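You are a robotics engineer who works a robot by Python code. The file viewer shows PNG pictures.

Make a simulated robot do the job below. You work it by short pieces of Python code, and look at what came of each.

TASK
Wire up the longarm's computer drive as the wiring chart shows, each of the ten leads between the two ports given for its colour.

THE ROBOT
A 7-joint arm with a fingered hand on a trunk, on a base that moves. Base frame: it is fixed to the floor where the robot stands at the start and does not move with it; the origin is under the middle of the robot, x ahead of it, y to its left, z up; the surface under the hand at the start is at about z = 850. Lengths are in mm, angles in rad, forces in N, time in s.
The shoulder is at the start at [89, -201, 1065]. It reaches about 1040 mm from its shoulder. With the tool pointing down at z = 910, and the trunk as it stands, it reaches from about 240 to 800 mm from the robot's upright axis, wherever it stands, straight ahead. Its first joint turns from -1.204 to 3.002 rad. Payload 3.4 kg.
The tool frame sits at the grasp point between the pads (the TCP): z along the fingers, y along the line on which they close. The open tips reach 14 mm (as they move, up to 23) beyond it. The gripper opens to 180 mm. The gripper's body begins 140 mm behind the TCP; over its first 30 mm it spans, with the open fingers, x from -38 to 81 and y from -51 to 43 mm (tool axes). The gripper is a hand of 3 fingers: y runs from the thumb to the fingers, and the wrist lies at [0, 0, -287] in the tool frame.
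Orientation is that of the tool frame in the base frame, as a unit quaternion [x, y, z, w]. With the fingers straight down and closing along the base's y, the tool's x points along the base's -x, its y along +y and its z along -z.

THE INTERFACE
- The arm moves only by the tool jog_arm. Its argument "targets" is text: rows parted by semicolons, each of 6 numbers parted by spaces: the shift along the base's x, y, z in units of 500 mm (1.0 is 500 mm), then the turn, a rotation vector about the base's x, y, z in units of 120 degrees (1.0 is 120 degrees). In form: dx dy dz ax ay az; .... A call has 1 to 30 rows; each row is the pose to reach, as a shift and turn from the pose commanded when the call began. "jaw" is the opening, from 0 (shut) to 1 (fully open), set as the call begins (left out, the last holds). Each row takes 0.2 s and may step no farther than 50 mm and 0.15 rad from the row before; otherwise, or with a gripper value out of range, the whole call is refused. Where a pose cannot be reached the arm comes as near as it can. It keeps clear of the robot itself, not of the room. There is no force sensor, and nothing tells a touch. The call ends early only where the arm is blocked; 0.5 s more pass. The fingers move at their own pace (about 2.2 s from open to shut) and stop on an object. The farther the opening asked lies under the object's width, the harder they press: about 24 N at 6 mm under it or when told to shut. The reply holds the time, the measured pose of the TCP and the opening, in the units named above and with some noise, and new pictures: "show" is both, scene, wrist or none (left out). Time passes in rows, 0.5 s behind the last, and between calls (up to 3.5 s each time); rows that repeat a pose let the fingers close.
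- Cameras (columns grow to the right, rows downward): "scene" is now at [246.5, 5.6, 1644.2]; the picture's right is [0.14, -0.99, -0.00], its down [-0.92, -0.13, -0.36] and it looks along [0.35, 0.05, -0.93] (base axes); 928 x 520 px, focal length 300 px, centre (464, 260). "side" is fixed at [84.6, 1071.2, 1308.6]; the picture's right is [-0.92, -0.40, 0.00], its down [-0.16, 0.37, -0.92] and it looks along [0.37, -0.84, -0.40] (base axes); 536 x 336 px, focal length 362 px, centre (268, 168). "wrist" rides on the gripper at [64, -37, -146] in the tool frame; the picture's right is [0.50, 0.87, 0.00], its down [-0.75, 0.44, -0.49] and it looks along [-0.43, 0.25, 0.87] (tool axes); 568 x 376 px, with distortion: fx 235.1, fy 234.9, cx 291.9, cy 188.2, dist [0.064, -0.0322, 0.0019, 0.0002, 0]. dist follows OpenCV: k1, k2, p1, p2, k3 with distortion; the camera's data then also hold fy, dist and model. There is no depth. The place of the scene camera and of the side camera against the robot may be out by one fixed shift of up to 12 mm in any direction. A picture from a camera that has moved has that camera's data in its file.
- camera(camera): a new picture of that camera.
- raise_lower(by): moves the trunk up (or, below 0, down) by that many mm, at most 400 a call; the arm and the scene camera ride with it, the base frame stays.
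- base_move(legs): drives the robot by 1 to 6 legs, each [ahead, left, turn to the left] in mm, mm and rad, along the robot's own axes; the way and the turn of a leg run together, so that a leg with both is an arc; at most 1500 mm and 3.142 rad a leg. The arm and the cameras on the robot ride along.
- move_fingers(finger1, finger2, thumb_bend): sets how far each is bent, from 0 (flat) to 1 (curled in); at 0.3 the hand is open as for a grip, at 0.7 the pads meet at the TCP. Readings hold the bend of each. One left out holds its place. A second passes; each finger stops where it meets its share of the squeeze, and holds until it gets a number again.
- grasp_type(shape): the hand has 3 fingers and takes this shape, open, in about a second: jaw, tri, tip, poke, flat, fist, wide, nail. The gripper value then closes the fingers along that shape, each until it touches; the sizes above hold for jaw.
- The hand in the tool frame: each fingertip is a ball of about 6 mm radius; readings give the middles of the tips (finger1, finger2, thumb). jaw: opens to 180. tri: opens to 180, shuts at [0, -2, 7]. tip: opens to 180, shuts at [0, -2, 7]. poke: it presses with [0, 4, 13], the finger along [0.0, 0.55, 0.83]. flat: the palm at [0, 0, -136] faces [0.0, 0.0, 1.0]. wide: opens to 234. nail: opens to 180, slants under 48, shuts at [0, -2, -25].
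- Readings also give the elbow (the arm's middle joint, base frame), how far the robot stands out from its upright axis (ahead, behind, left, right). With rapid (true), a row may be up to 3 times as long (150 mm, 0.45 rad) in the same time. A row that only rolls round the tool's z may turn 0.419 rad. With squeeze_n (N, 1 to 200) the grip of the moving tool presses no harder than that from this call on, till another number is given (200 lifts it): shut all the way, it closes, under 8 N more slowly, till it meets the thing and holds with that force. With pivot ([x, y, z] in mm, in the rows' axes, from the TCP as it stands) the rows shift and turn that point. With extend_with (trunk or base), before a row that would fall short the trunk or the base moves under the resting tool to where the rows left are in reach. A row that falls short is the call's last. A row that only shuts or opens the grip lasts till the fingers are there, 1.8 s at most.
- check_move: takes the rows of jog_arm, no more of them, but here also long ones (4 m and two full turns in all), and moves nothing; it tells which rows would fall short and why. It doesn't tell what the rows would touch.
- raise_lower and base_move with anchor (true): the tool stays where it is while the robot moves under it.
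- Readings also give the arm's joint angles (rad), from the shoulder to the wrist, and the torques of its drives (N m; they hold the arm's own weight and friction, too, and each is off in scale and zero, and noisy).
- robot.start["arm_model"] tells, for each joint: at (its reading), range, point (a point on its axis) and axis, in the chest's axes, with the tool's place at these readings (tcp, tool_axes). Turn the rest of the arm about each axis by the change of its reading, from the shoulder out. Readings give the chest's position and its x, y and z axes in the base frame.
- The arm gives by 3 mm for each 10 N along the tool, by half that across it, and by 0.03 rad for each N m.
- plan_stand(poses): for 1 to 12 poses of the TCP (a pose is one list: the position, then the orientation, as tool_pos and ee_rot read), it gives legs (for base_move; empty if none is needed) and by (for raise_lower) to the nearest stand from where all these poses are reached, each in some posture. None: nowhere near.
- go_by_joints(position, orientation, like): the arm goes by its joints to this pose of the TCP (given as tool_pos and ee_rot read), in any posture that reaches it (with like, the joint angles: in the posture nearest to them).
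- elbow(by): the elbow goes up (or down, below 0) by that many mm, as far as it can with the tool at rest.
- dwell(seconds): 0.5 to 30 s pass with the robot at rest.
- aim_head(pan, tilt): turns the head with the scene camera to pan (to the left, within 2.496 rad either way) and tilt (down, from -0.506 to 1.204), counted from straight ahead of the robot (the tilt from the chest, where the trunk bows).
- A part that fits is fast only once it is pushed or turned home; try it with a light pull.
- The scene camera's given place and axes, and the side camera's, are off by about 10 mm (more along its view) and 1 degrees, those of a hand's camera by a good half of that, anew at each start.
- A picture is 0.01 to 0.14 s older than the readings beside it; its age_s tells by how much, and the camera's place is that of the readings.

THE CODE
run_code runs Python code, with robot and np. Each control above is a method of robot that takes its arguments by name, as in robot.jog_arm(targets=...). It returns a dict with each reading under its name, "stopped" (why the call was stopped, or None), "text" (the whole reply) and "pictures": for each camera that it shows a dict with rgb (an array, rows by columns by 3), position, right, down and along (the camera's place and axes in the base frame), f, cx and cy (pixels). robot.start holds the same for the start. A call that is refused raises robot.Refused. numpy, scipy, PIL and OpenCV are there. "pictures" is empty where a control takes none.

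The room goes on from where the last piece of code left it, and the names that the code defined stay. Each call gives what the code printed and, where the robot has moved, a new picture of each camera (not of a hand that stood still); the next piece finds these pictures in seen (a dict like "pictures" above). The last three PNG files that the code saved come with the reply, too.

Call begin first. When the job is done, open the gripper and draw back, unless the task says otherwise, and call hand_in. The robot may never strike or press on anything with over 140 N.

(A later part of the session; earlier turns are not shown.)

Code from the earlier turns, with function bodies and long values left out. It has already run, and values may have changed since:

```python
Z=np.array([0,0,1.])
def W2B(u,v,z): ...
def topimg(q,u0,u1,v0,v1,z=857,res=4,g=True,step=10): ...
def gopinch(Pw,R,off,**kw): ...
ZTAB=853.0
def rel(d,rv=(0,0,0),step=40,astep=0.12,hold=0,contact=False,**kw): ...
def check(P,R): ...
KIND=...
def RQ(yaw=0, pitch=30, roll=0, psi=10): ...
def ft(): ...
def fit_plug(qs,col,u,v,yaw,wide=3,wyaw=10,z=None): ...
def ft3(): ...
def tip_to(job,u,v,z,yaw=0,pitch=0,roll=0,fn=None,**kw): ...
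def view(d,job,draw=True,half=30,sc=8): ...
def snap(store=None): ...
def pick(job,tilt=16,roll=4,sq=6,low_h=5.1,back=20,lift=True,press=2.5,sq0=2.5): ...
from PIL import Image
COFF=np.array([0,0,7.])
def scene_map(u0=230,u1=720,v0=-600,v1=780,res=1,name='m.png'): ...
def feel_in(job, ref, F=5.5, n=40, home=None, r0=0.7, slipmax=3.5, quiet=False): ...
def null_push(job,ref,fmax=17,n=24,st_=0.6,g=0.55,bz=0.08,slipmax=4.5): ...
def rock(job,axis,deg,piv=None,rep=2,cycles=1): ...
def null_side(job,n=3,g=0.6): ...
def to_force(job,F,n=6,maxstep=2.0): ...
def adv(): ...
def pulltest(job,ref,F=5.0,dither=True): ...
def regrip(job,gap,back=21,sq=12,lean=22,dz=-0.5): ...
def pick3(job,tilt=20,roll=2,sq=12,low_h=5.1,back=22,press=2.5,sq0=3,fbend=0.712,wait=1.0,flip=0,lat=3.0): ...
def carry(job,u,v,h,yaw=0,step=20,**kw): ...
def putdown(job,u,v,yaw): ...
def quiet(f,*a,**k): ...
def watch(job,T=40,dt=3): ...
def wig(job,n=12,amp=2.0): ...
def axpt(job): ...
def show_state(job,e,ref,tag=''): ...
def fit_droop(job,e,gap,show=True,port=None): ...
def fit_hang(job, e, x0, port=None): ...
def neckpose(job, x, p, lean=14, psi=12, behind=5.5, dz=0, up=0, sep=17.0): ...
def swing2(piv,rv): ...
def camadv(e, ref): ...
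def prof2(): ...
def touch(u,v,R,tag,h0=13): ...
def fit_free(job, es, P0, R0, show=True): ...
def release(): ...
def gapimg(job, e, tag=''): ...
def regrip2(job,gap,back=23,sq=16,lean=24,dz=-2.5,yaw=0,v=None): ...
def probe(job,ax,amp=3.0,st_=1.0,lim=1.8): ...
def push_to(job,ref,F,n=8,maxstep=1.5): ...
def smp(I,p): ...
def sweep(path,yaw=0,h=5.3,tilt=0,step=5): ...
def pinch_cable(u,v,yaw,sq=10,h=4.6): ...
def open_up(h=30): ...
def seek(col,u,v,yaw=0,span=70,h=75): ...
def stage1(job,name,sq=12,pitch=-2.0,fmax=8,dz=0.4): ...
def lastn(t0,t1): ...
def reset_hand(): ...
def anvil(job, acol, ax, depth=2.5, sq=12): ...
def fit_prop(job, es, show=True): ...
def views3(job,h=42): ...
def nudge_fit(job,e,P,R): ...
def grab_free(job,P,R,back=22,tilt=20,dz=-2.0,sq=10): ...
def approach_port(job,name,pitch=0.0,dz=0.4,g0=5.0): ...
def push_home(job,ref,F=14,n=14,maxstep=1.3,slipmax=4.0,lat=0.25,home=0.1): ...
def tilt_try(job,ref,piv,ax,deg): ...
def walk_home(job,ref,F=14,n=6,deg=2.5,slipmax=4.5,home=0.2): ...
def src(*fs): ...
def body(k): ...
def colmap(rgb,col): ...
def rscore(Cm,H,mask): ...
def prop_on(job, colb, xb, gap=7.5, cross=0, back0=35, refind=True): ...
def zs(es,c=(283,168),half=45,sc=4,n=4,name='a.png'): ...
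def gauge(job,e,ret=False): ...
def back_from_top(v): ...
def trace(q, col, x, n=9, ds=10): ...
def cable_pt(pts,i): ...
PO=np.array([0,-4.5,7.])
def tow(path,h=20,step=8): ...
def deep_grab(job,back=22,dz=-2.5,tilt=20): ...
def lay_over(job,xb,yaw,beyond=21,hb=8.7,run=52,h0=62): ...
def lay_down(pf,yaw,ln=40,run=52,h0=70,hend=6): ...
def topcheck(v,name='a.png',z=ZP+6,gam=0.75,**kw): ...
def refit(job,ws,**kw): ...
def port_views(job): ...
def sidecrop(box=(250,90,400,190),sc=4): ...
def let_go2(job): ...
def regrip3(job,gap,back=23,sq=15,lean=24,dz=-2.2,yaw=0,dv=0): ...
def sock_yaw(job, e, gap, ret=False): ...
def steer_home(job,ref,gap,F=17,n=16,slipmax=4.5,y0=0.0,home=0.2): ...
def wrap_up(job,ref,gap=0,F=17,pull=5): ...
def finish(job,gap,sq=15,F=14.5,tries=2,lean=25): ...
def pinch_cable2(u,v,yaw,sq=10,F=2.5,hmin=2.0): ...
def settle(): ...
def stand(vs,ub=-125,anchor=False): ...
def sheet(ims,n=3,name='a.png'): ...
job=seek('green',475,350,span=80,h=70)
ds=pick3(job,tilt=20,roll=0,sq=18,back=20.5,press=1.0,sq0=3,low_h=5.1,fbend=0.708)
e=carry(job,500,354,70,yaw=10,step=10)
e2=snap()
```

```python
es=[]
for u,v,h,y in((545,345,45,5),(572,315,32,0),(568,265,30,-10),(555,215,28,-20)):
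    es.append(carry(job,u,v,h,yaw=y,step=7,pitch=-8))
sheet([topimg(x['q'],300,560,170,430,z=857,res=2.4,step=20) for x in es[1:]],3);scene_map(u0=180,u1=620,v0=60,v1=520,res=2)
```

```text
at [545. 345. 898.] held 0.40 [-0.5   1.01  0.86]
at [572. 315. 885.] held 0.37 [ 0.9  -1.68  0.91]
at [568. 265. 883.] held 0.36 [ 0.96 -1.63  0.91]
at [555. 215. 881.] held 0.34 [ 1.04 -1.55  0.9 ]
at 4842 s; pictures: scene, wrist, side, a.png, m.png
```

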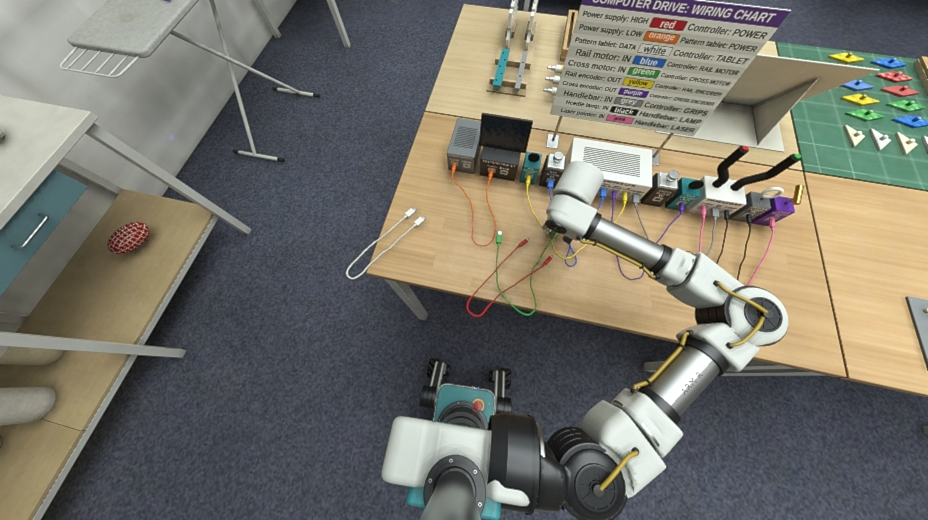

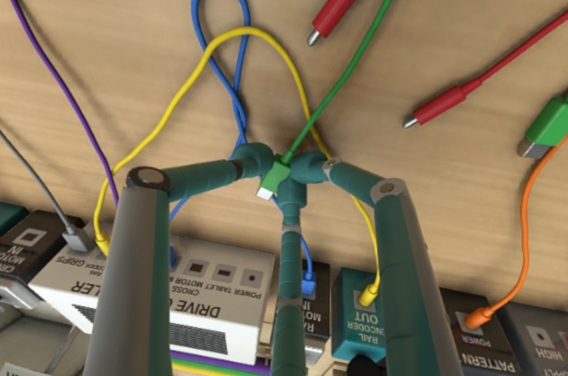

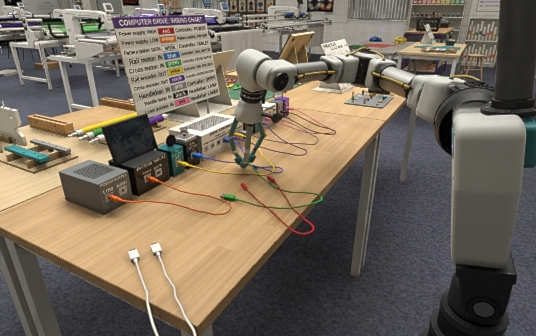

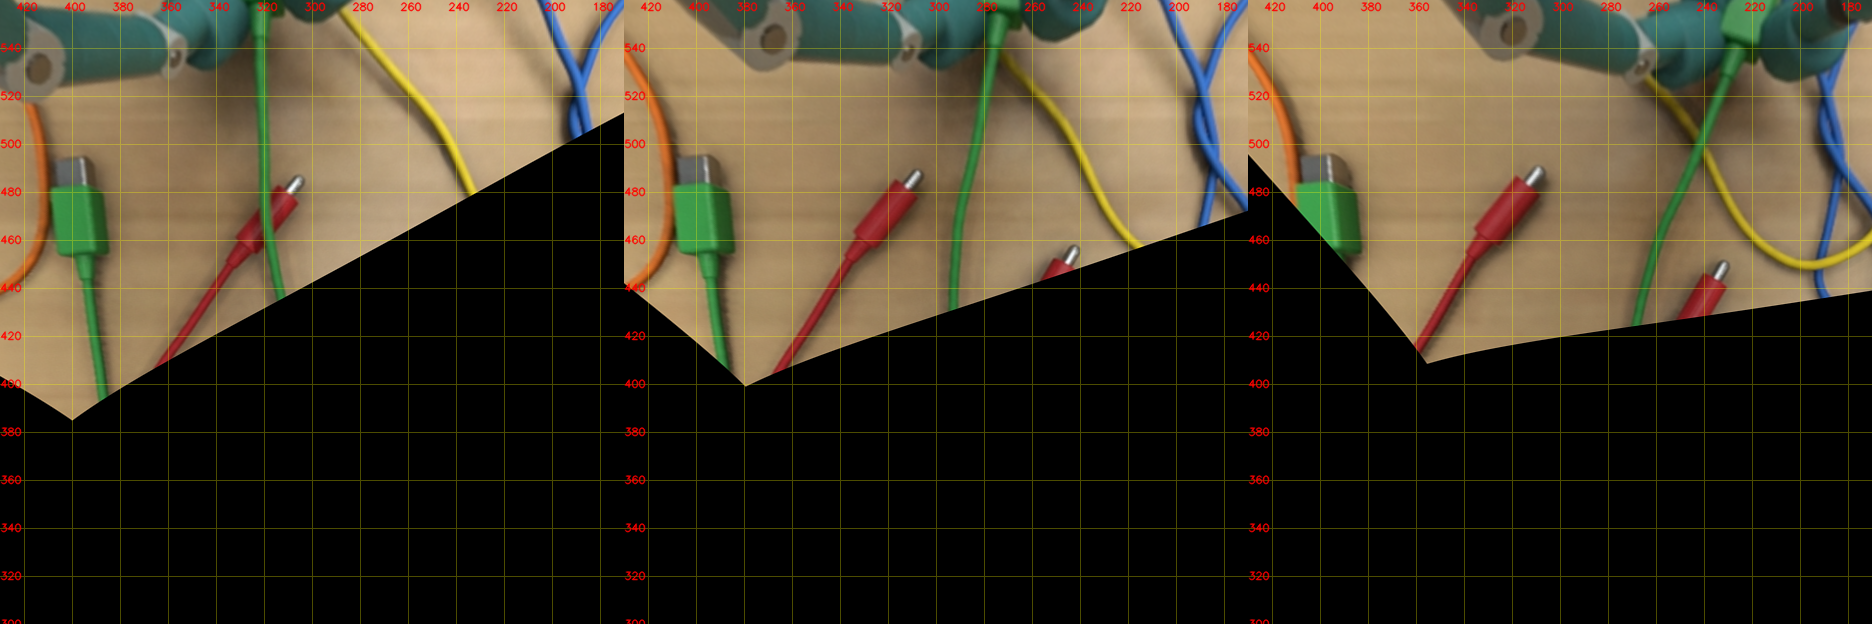

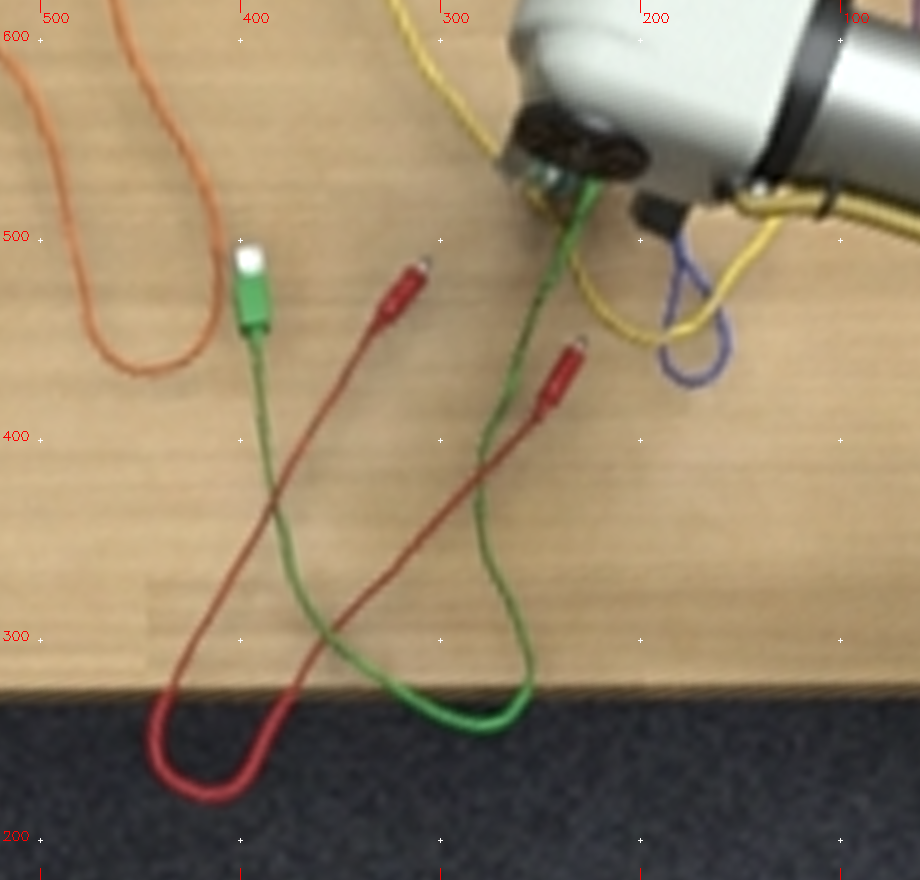

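```python
es=[]
for u,v,h,y in((535,165,30,-30),(505,115,32,-40),(470,70,32,-50)):
    es.append(carry(job,u,v,h,yaw=y,step=6,pitch=-8))
print(ft3());sheet([view(x,job) for x in (job['ref0'],es[-1])],2);scene_map(u0=180,u1=620,v0=-20,v1=520,res=2)
```

```text
at [535. 165. 883.] held 0.40 [ 0.93 -1.57  0.91]
at [505. 115. 885.] held 0.34 [ 0.99 -1.42  0.9 ]
at [470.  70. 885.] held 0.38 [ 1.11 -1.33  0.89]
[[4.3, 2.1, 6.7], [-3.1, 1.4, 7.0], [0.6, -21.5, 5.5]]
at 4851 s; pictures: scene, wrist, side, a.png, m.png
```

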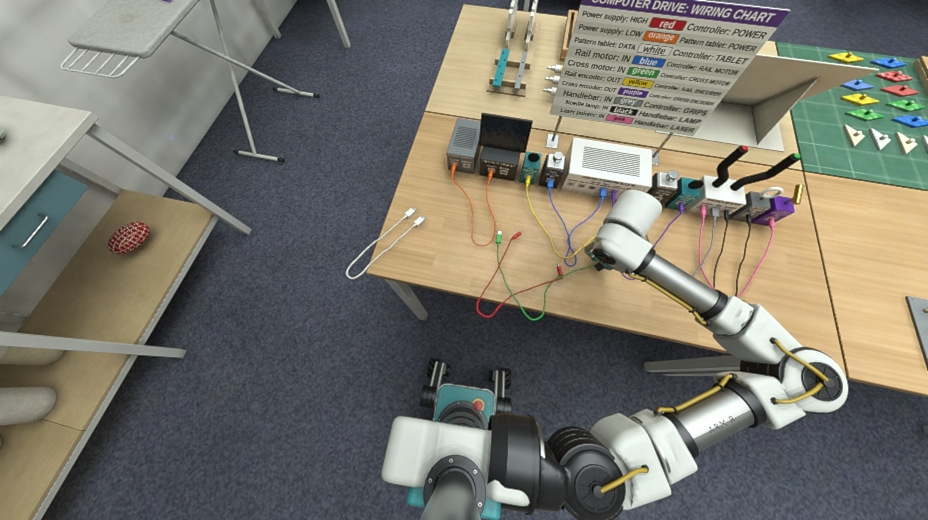

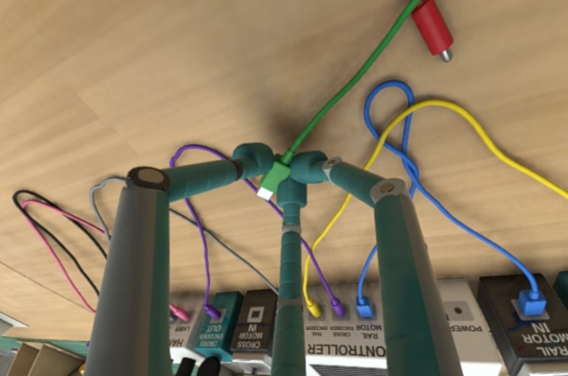

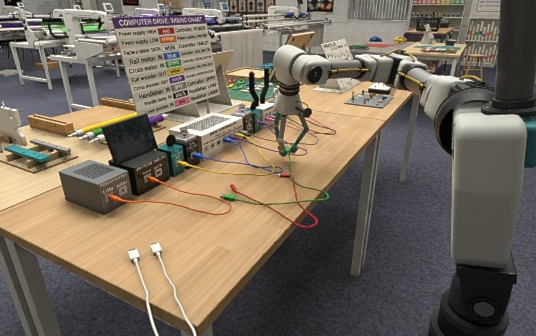

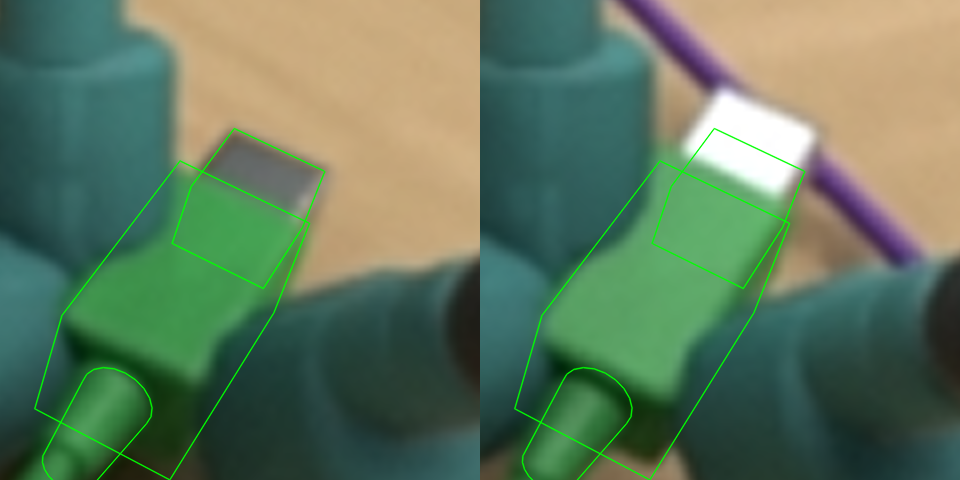

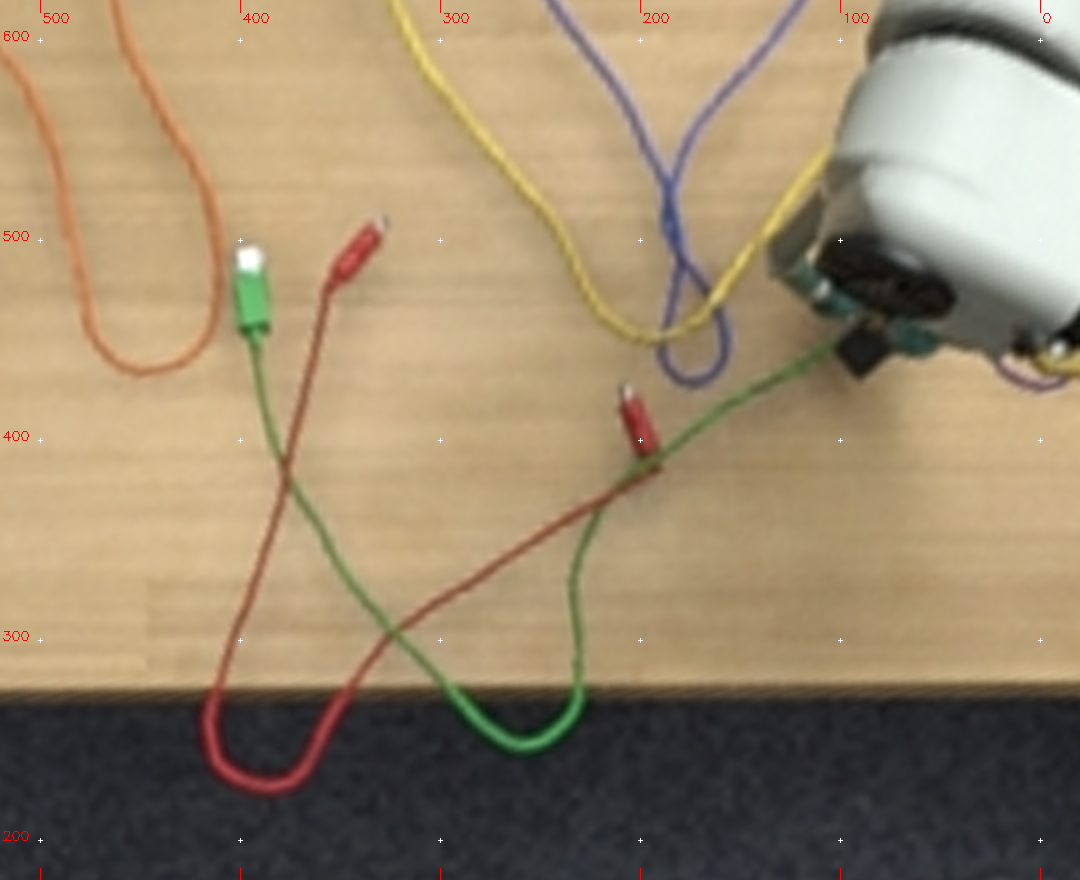

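```python
e=snap();refit(job,[e['w'],snap()['w']],spitch=6.0,sp=2.0);job['ref0']=e
es=[]
for u,v,h,y in((500,130,50,-35),(520,200,50,-18),(520,270,42,0)):
    es.append(carry(job,u,v,h,yaw=y,step=7,pitch=0))
print(ft3());sheet([view(x,job) for x in (e,es[-1])],2);scene_map(u0=180,u1=620,v0=60,v1=520,res=2)
```

```text
hand fit: shift [0.22 0.17 0.16] yaw,pitch,roll [ 1.11 11.68  3.31] score 10.36 0.51
in hand [-19.75  -8.31   9.87] [-0.99  0.03  0.16] tips on plug [[-24.0, 11.0, -1.5], [-16.6, 10.1, -0.6], [-21.1, -12.6, 1.8]]
at [500. 130. 903.] held 0.50 [0.03 0.09 0.99]
at [520. 200. 903.] held 0.48 [-0.1   0.22  0.98]
at [520. 270. 895.] held 0.54 [-0.26  0.15  0.96]
[[4.3, 2.1, 6.7], [-3.1, 1.4, 7.0], [0.6, -21.5, 5.5]]
at 4859 s; pictures: scene, wrist, side, a.png, m.png
```

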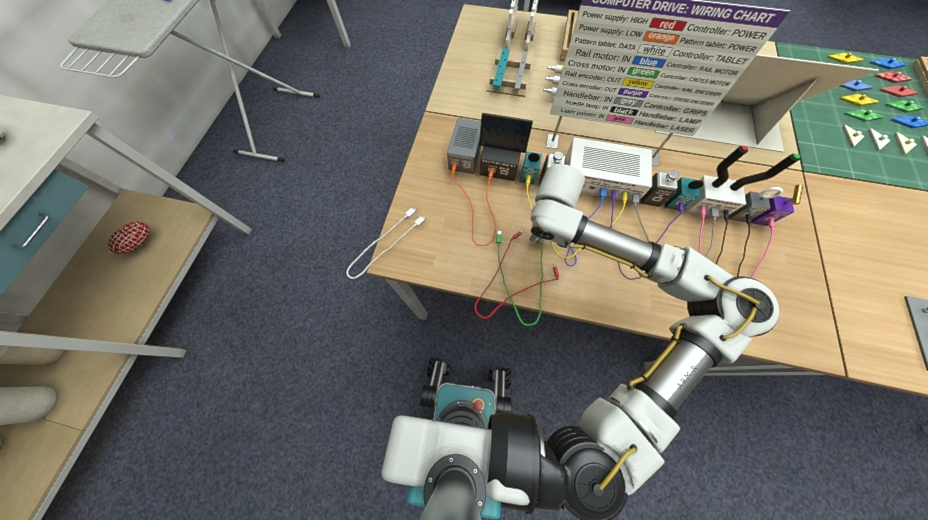

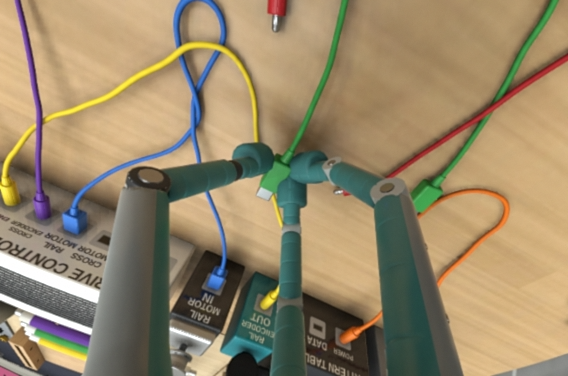

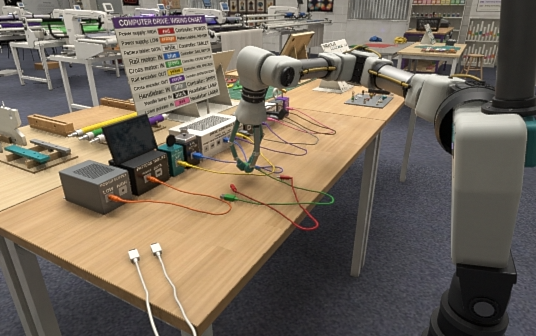

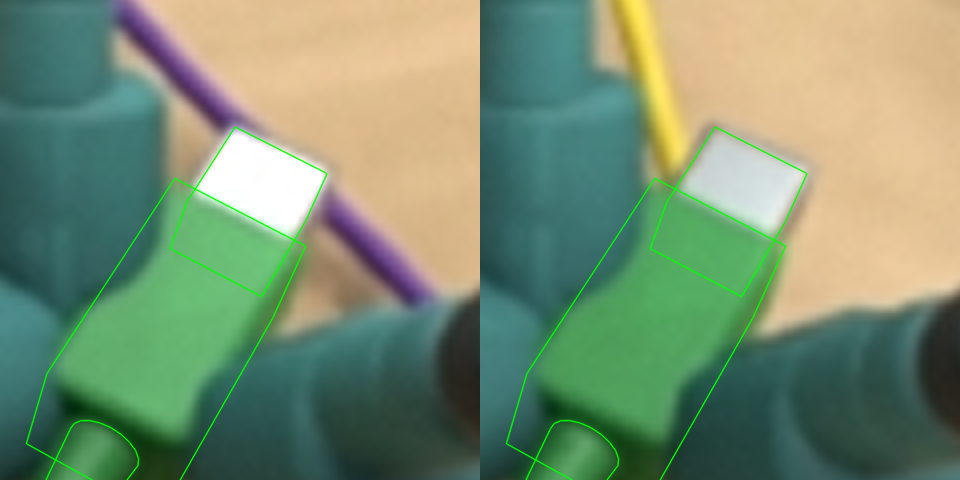

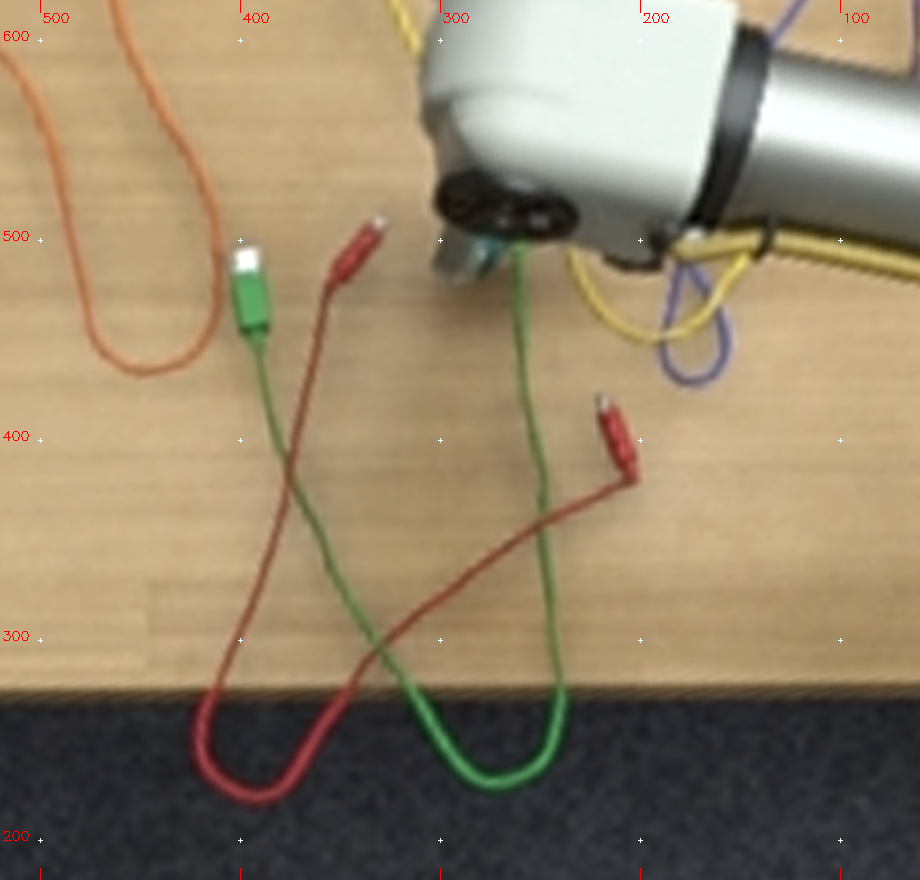

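```python
putdown(job,481,277,4);jgR=job;print(job['x'])
rel(Z*25);stand(200,ub=-165)
gopinch(W2B(385,235,ZTAB+60),RQ(-55,5,0,0),PO,step=30);e=snap()
x,PR,s=fit_plug([e['q']],'red',403,211,20,wide=10,wyaw=20);print(np.round(x,1),s)
Image.fromarray(topimg(e['q'],290,450,170,350,z=856,res=5)).save('a.png')
```

```text
fit [480.6  277.18   5.91] 0.67
[480.6  277.18   5.91]
base at [-120.7, 415.4, -0.01] tool [436. 299. 916.]
[399.6 213.9  21.7] 0.5868879375269285
at 4878 s; pictures: scene, wrist, side, a.png
```

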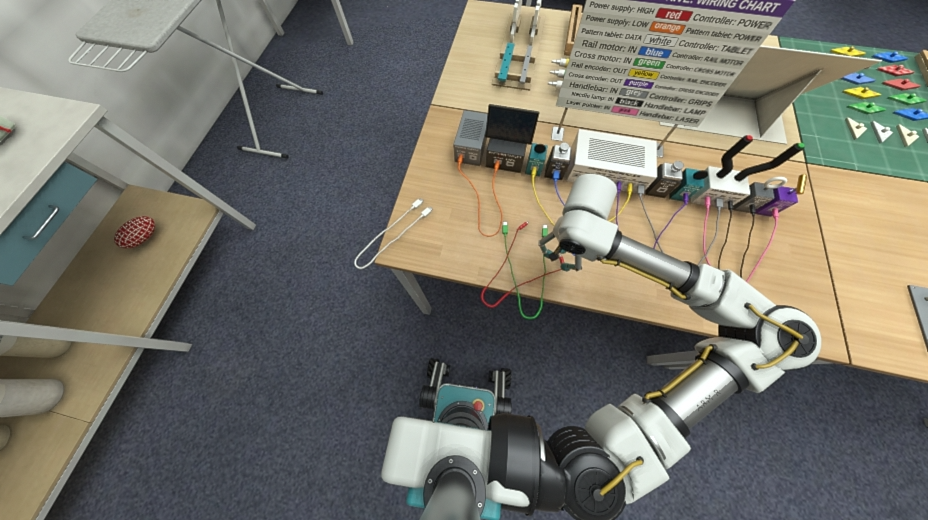

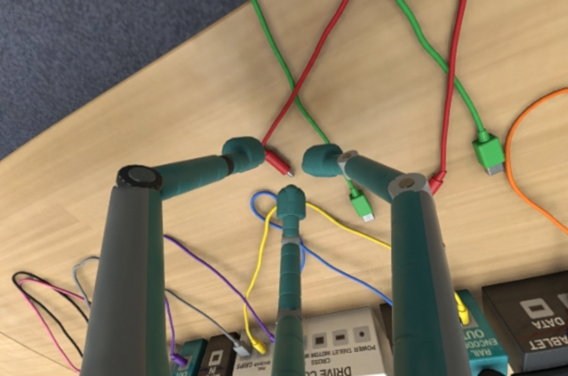

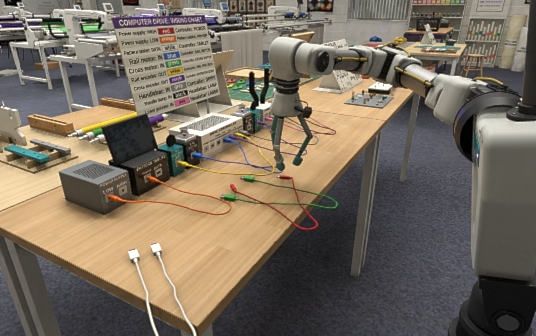

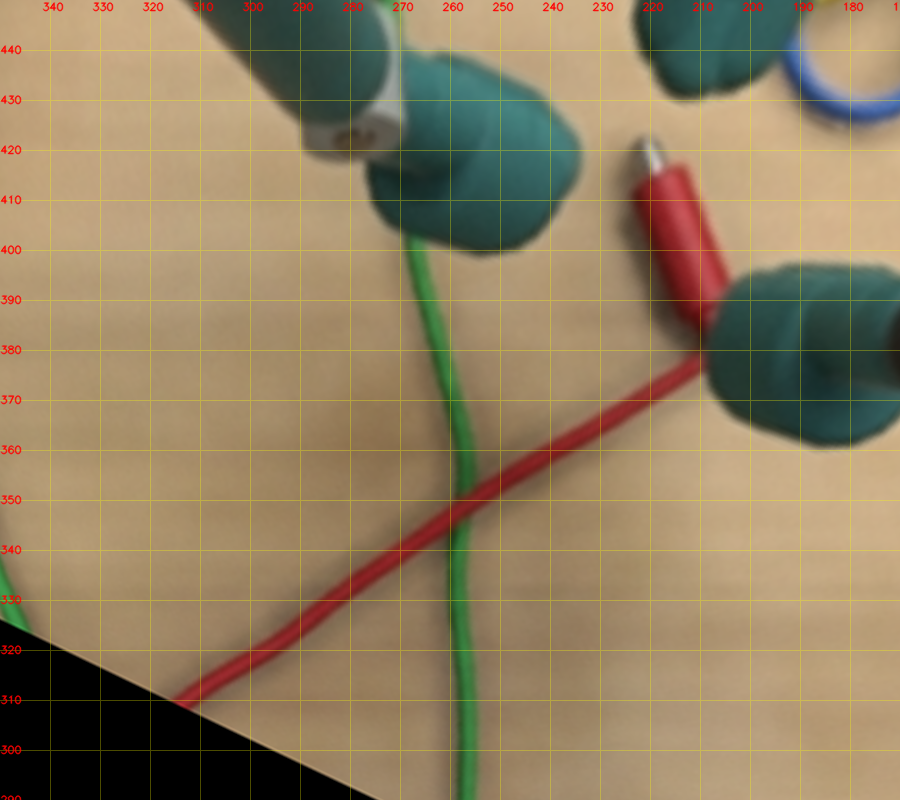

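```python
gopinch(W2B(485,350,ZTAB+60),RQ(-12,5,0,0),PO,step=30);e=snap()
x,PR,s=fit_plug([e['q']],'red',491,343,-40,wide=10,wyaw=20);print(np.round(x,1),s);pts=trace(e['q'],'red',x);print(np.round(pts).tolist())
Image.fromarray(topimg(e['q'],370,530,280,440,z=856,res=5)).save('a.png')
```

```text
[491.6 344.6 -39.6] 0.8091721699961986
[[473.0, 360.0], [463.0, 360.0], [454.0, 362.0], [444.0, 363.0], [434.0, 365.0], [424.0, 367.0], [414.0, 369.0], [404.0, 371.0], [395.0, 373.0], [385.0, 375.0]]
at 4881 s; pictures: scene, wrist, side, a.png
```

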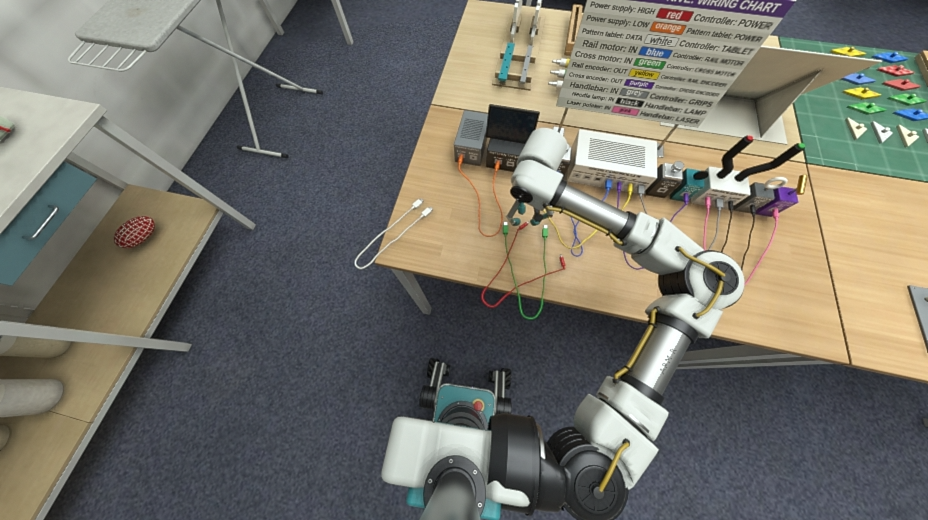

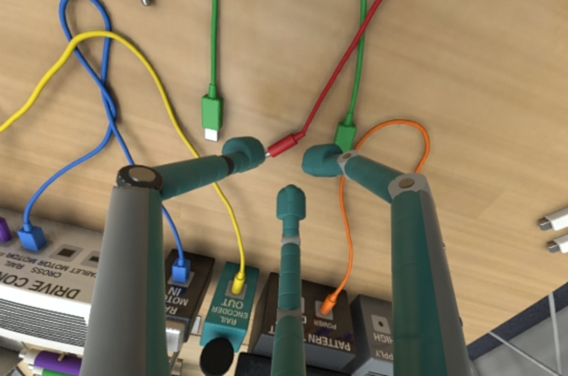

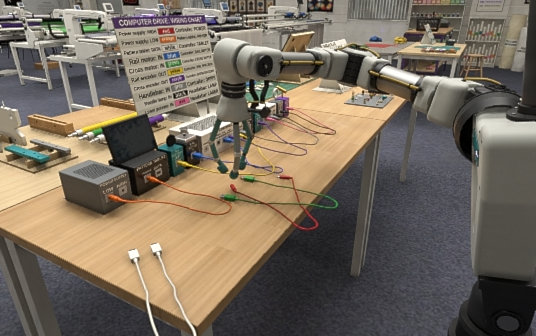

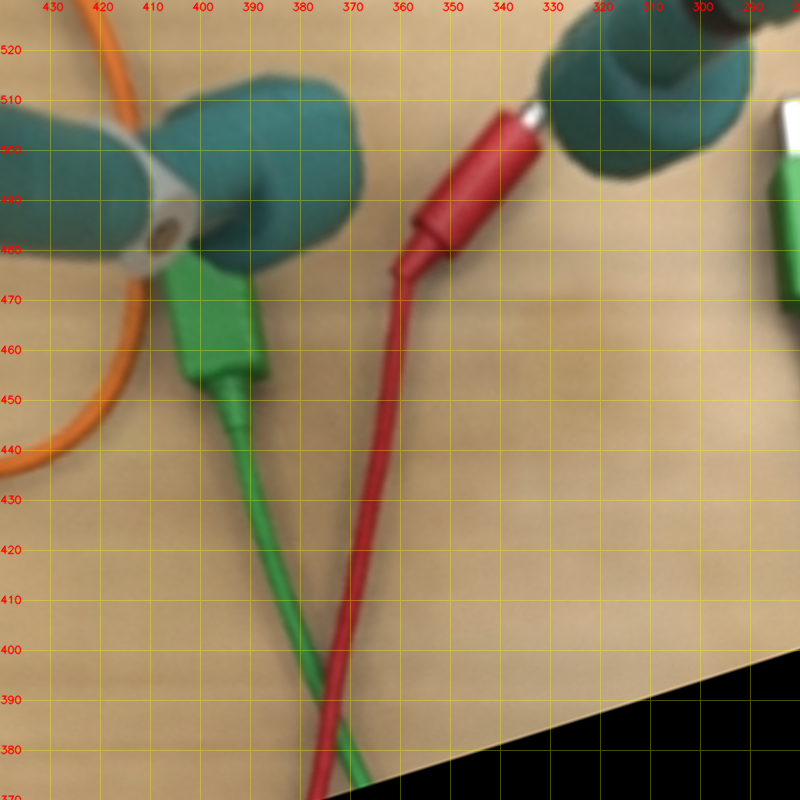

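```python
Rr=RQ(35,0,0,0);print(check(W2B(440,555,ZTAB+72)-Rr.apply(PO),Rr))
es=pinch_cable(440,363.7,-10,sq=10,h=4.6);e=tow([(440,364,-10)],h=35,step=5);print(ft3());zs(es+[e],half=60,sc=3)
```

```text
every row is in reach
fingertips at the last pose, as now bent (base frame): [[474.0, 515.0, 926.0], [497.0, 527.0, 926.0], [503.0, 489.0, 925.0]]
[[4.2, 2.9, 8.0], [-2.3, 3.3, 6.3], [0.2, -8.8, 8.4]]
[[4.2, 2.9, 8.0], [-1.8, 2.3, 6.7], [0.2, -8.8, 8.4]]
[[4.2, 2.9, 8.0], [-1.8, 2.3, 6.7], [0.2, -8.8, 8.4]]
at 4891 s; pictures: scene, wrist, side, a.png
```

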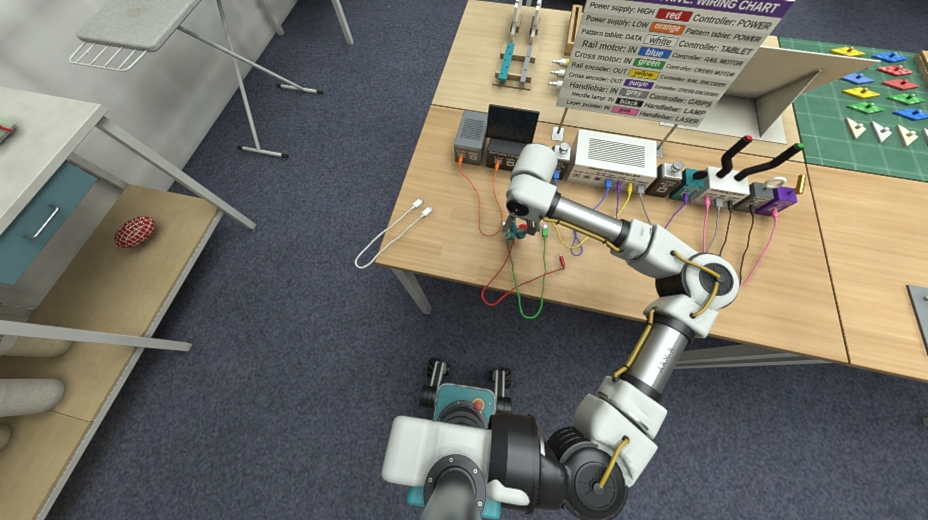

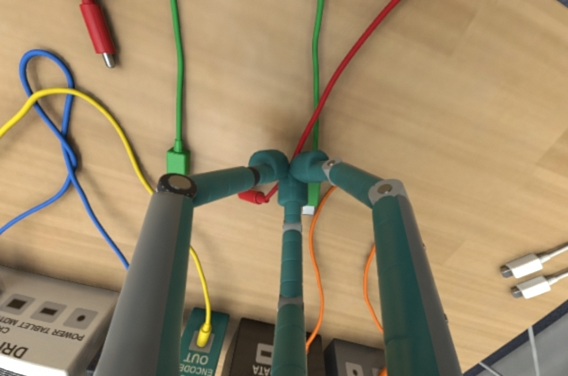

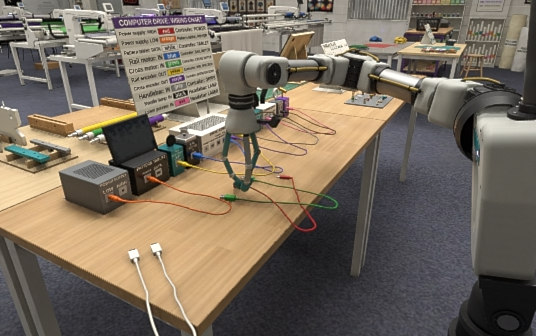

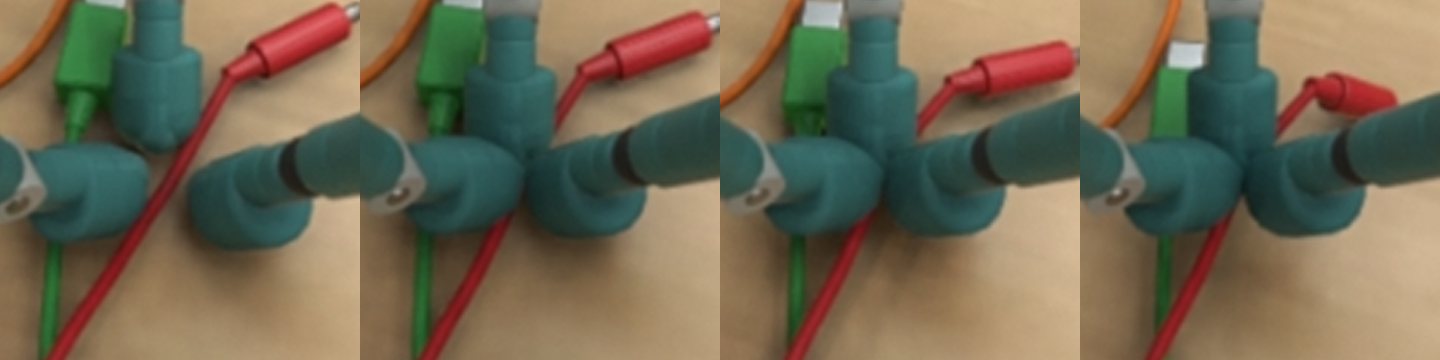

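```python
e=tow([(432,368,-8)],h=80,step=8);e=tow([(432,440,8),(425,510,25)],h=80,step=10);print(ft3())
e=lay_down((392,532),35,run=46,h0=72,hend=6);rel(Z*30);scene_map(u0=180,u1=620,v0=150,v1=740,res=2)
```

```text
[[4.2, 2.9, 8.0], [-1.6, 2.2, 7.3], [0.2, -8.8, 8.4]]
at 4913 s; pictures: scene, wrist, side, m.png
```

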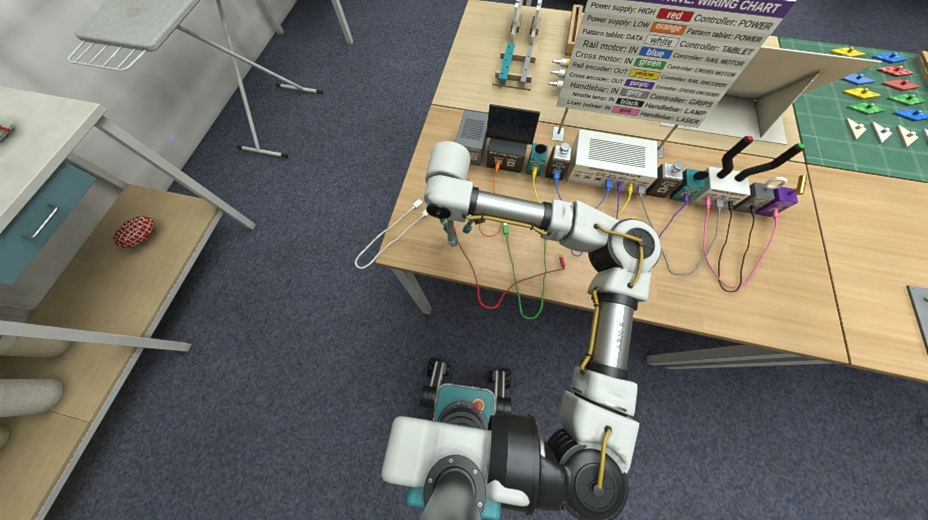

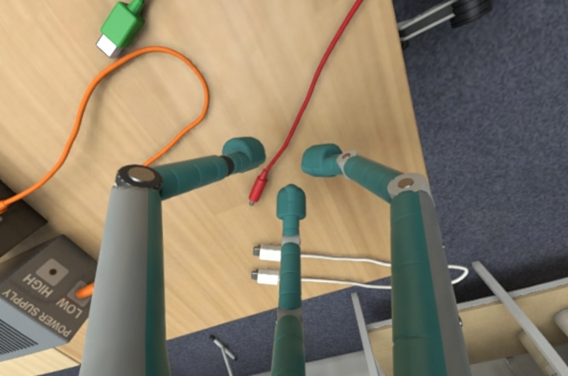

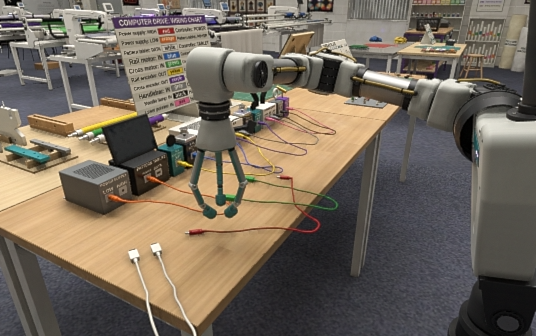

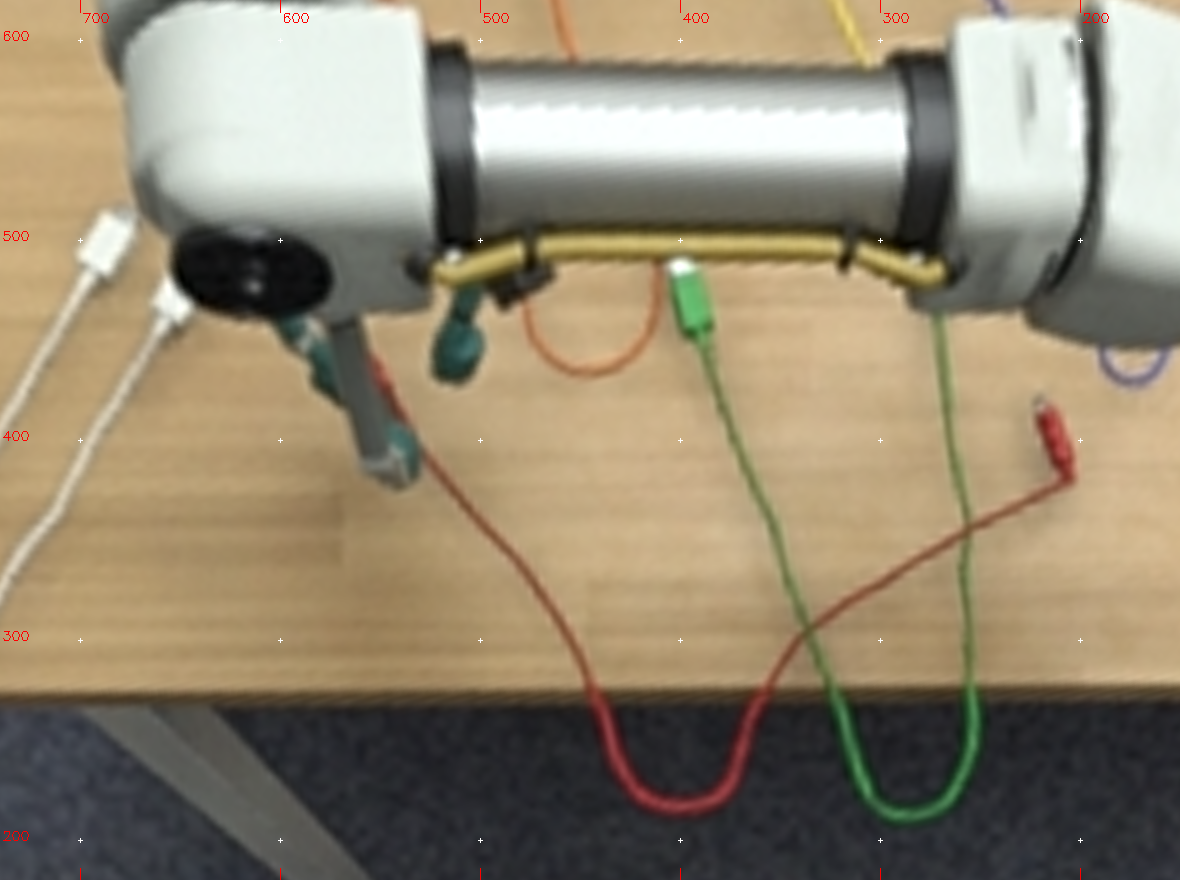

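```python
gopinch(W2B(380,380,ZTAB+70),RQ(-10,0,0,0),PO,step=30);gopinch(W2B(375,228,ZTAB+45),RQ(-60,0,0,0),PO,step=30);e=snap()
x,PR,s=fit_plug([e['q']],'red',399.6,213.9,21.7,wide=5,wyaw=10);print(np.round(x,1),s);Image.fromarray(topimg(e['q'],320,430,180,290,z=856,res=5)).save('b.png')
es=pinch_cable(364.5,232,-60,sq=10,h=4.6);e=tow([(365,232,-60)],h=35,step=5);print(ft3());zs(es+[e],half=60,sc=3)
```

```text
[399.6 215.6  17.9] 0.5150938135189878
[[4.6, 2.6, 8.2], [-3.9, 1.9, 8.1], [0.2, -8.5, 7.6]]
[[4.6, 2.6, 8.2], [-1.0, 2.5, 7.6], [0.2, -8.5, 7.6]]
[[4.6, 2.6, 8.2], [-1.0, 2.5, 7.6], [0.2, -8.5, 7.6]]
at 4928 s; pictures: scene, wrist, side, b.png, a.png
```

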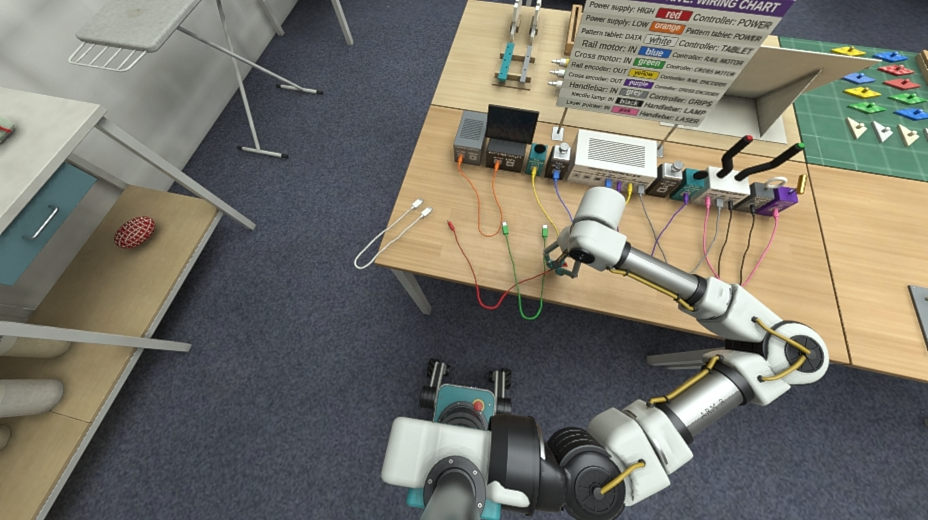

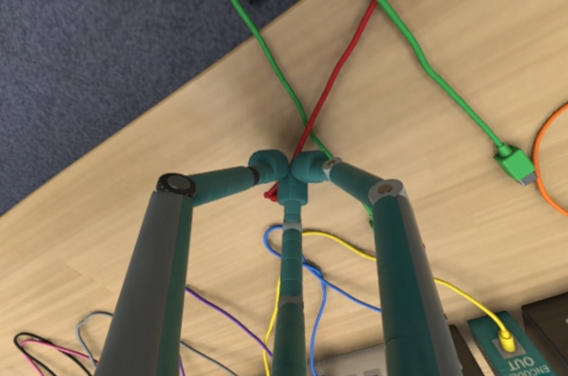

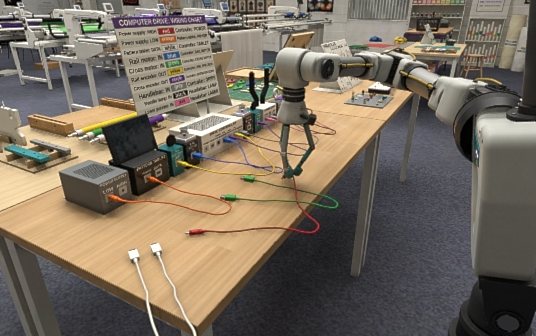

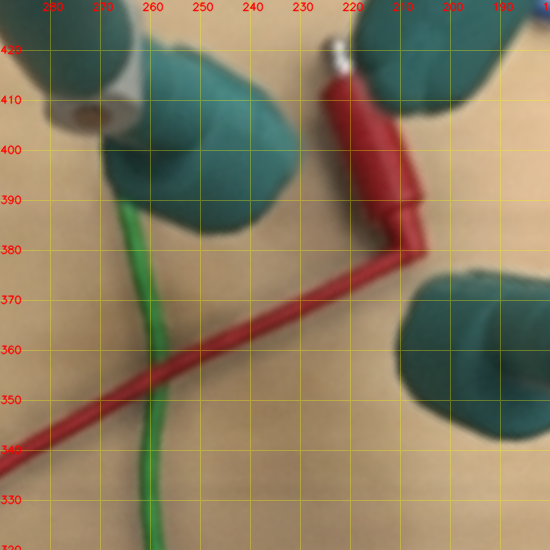

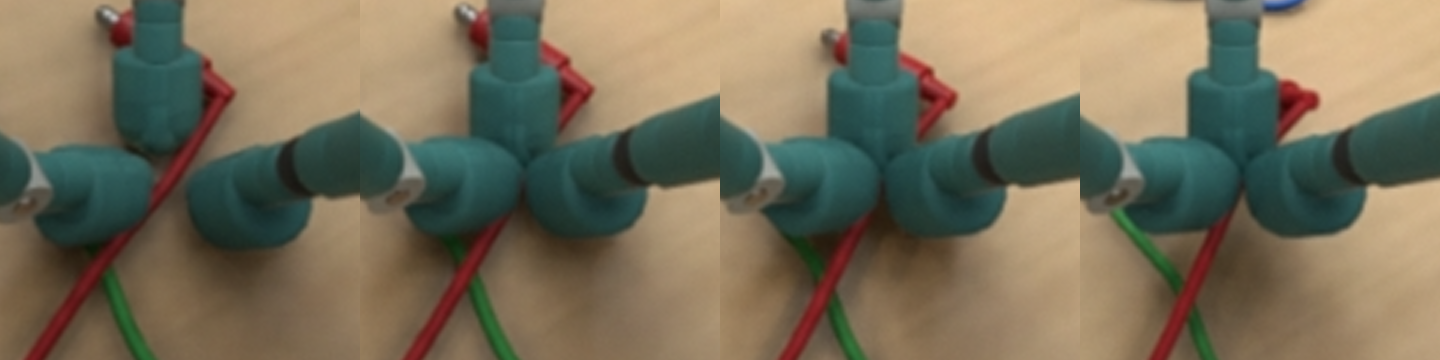

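```python
e=tow([(362,238,-58)],h=70,step=8);e=tow([(415,280,-35),(455,325,-14)],h=70,step=9);print(ft3())
e=lay_down((447,338),-8,run=42,h0=66,hend=6);rel(Z*30);gopinch(W2B(520,200,ZTAB+90),RQ(0,8,0,0),PO,step=30);scene_map(u0=180,u1=620,v0=150,v1=740,res=2)
```

```text
[[4.6, 2.6, 8.2], [-1.0, 2.5, 7.6], [0.2, -8.5, 7.6]]
at 4949 s; pictures: scene, wrist, side, m.png
```

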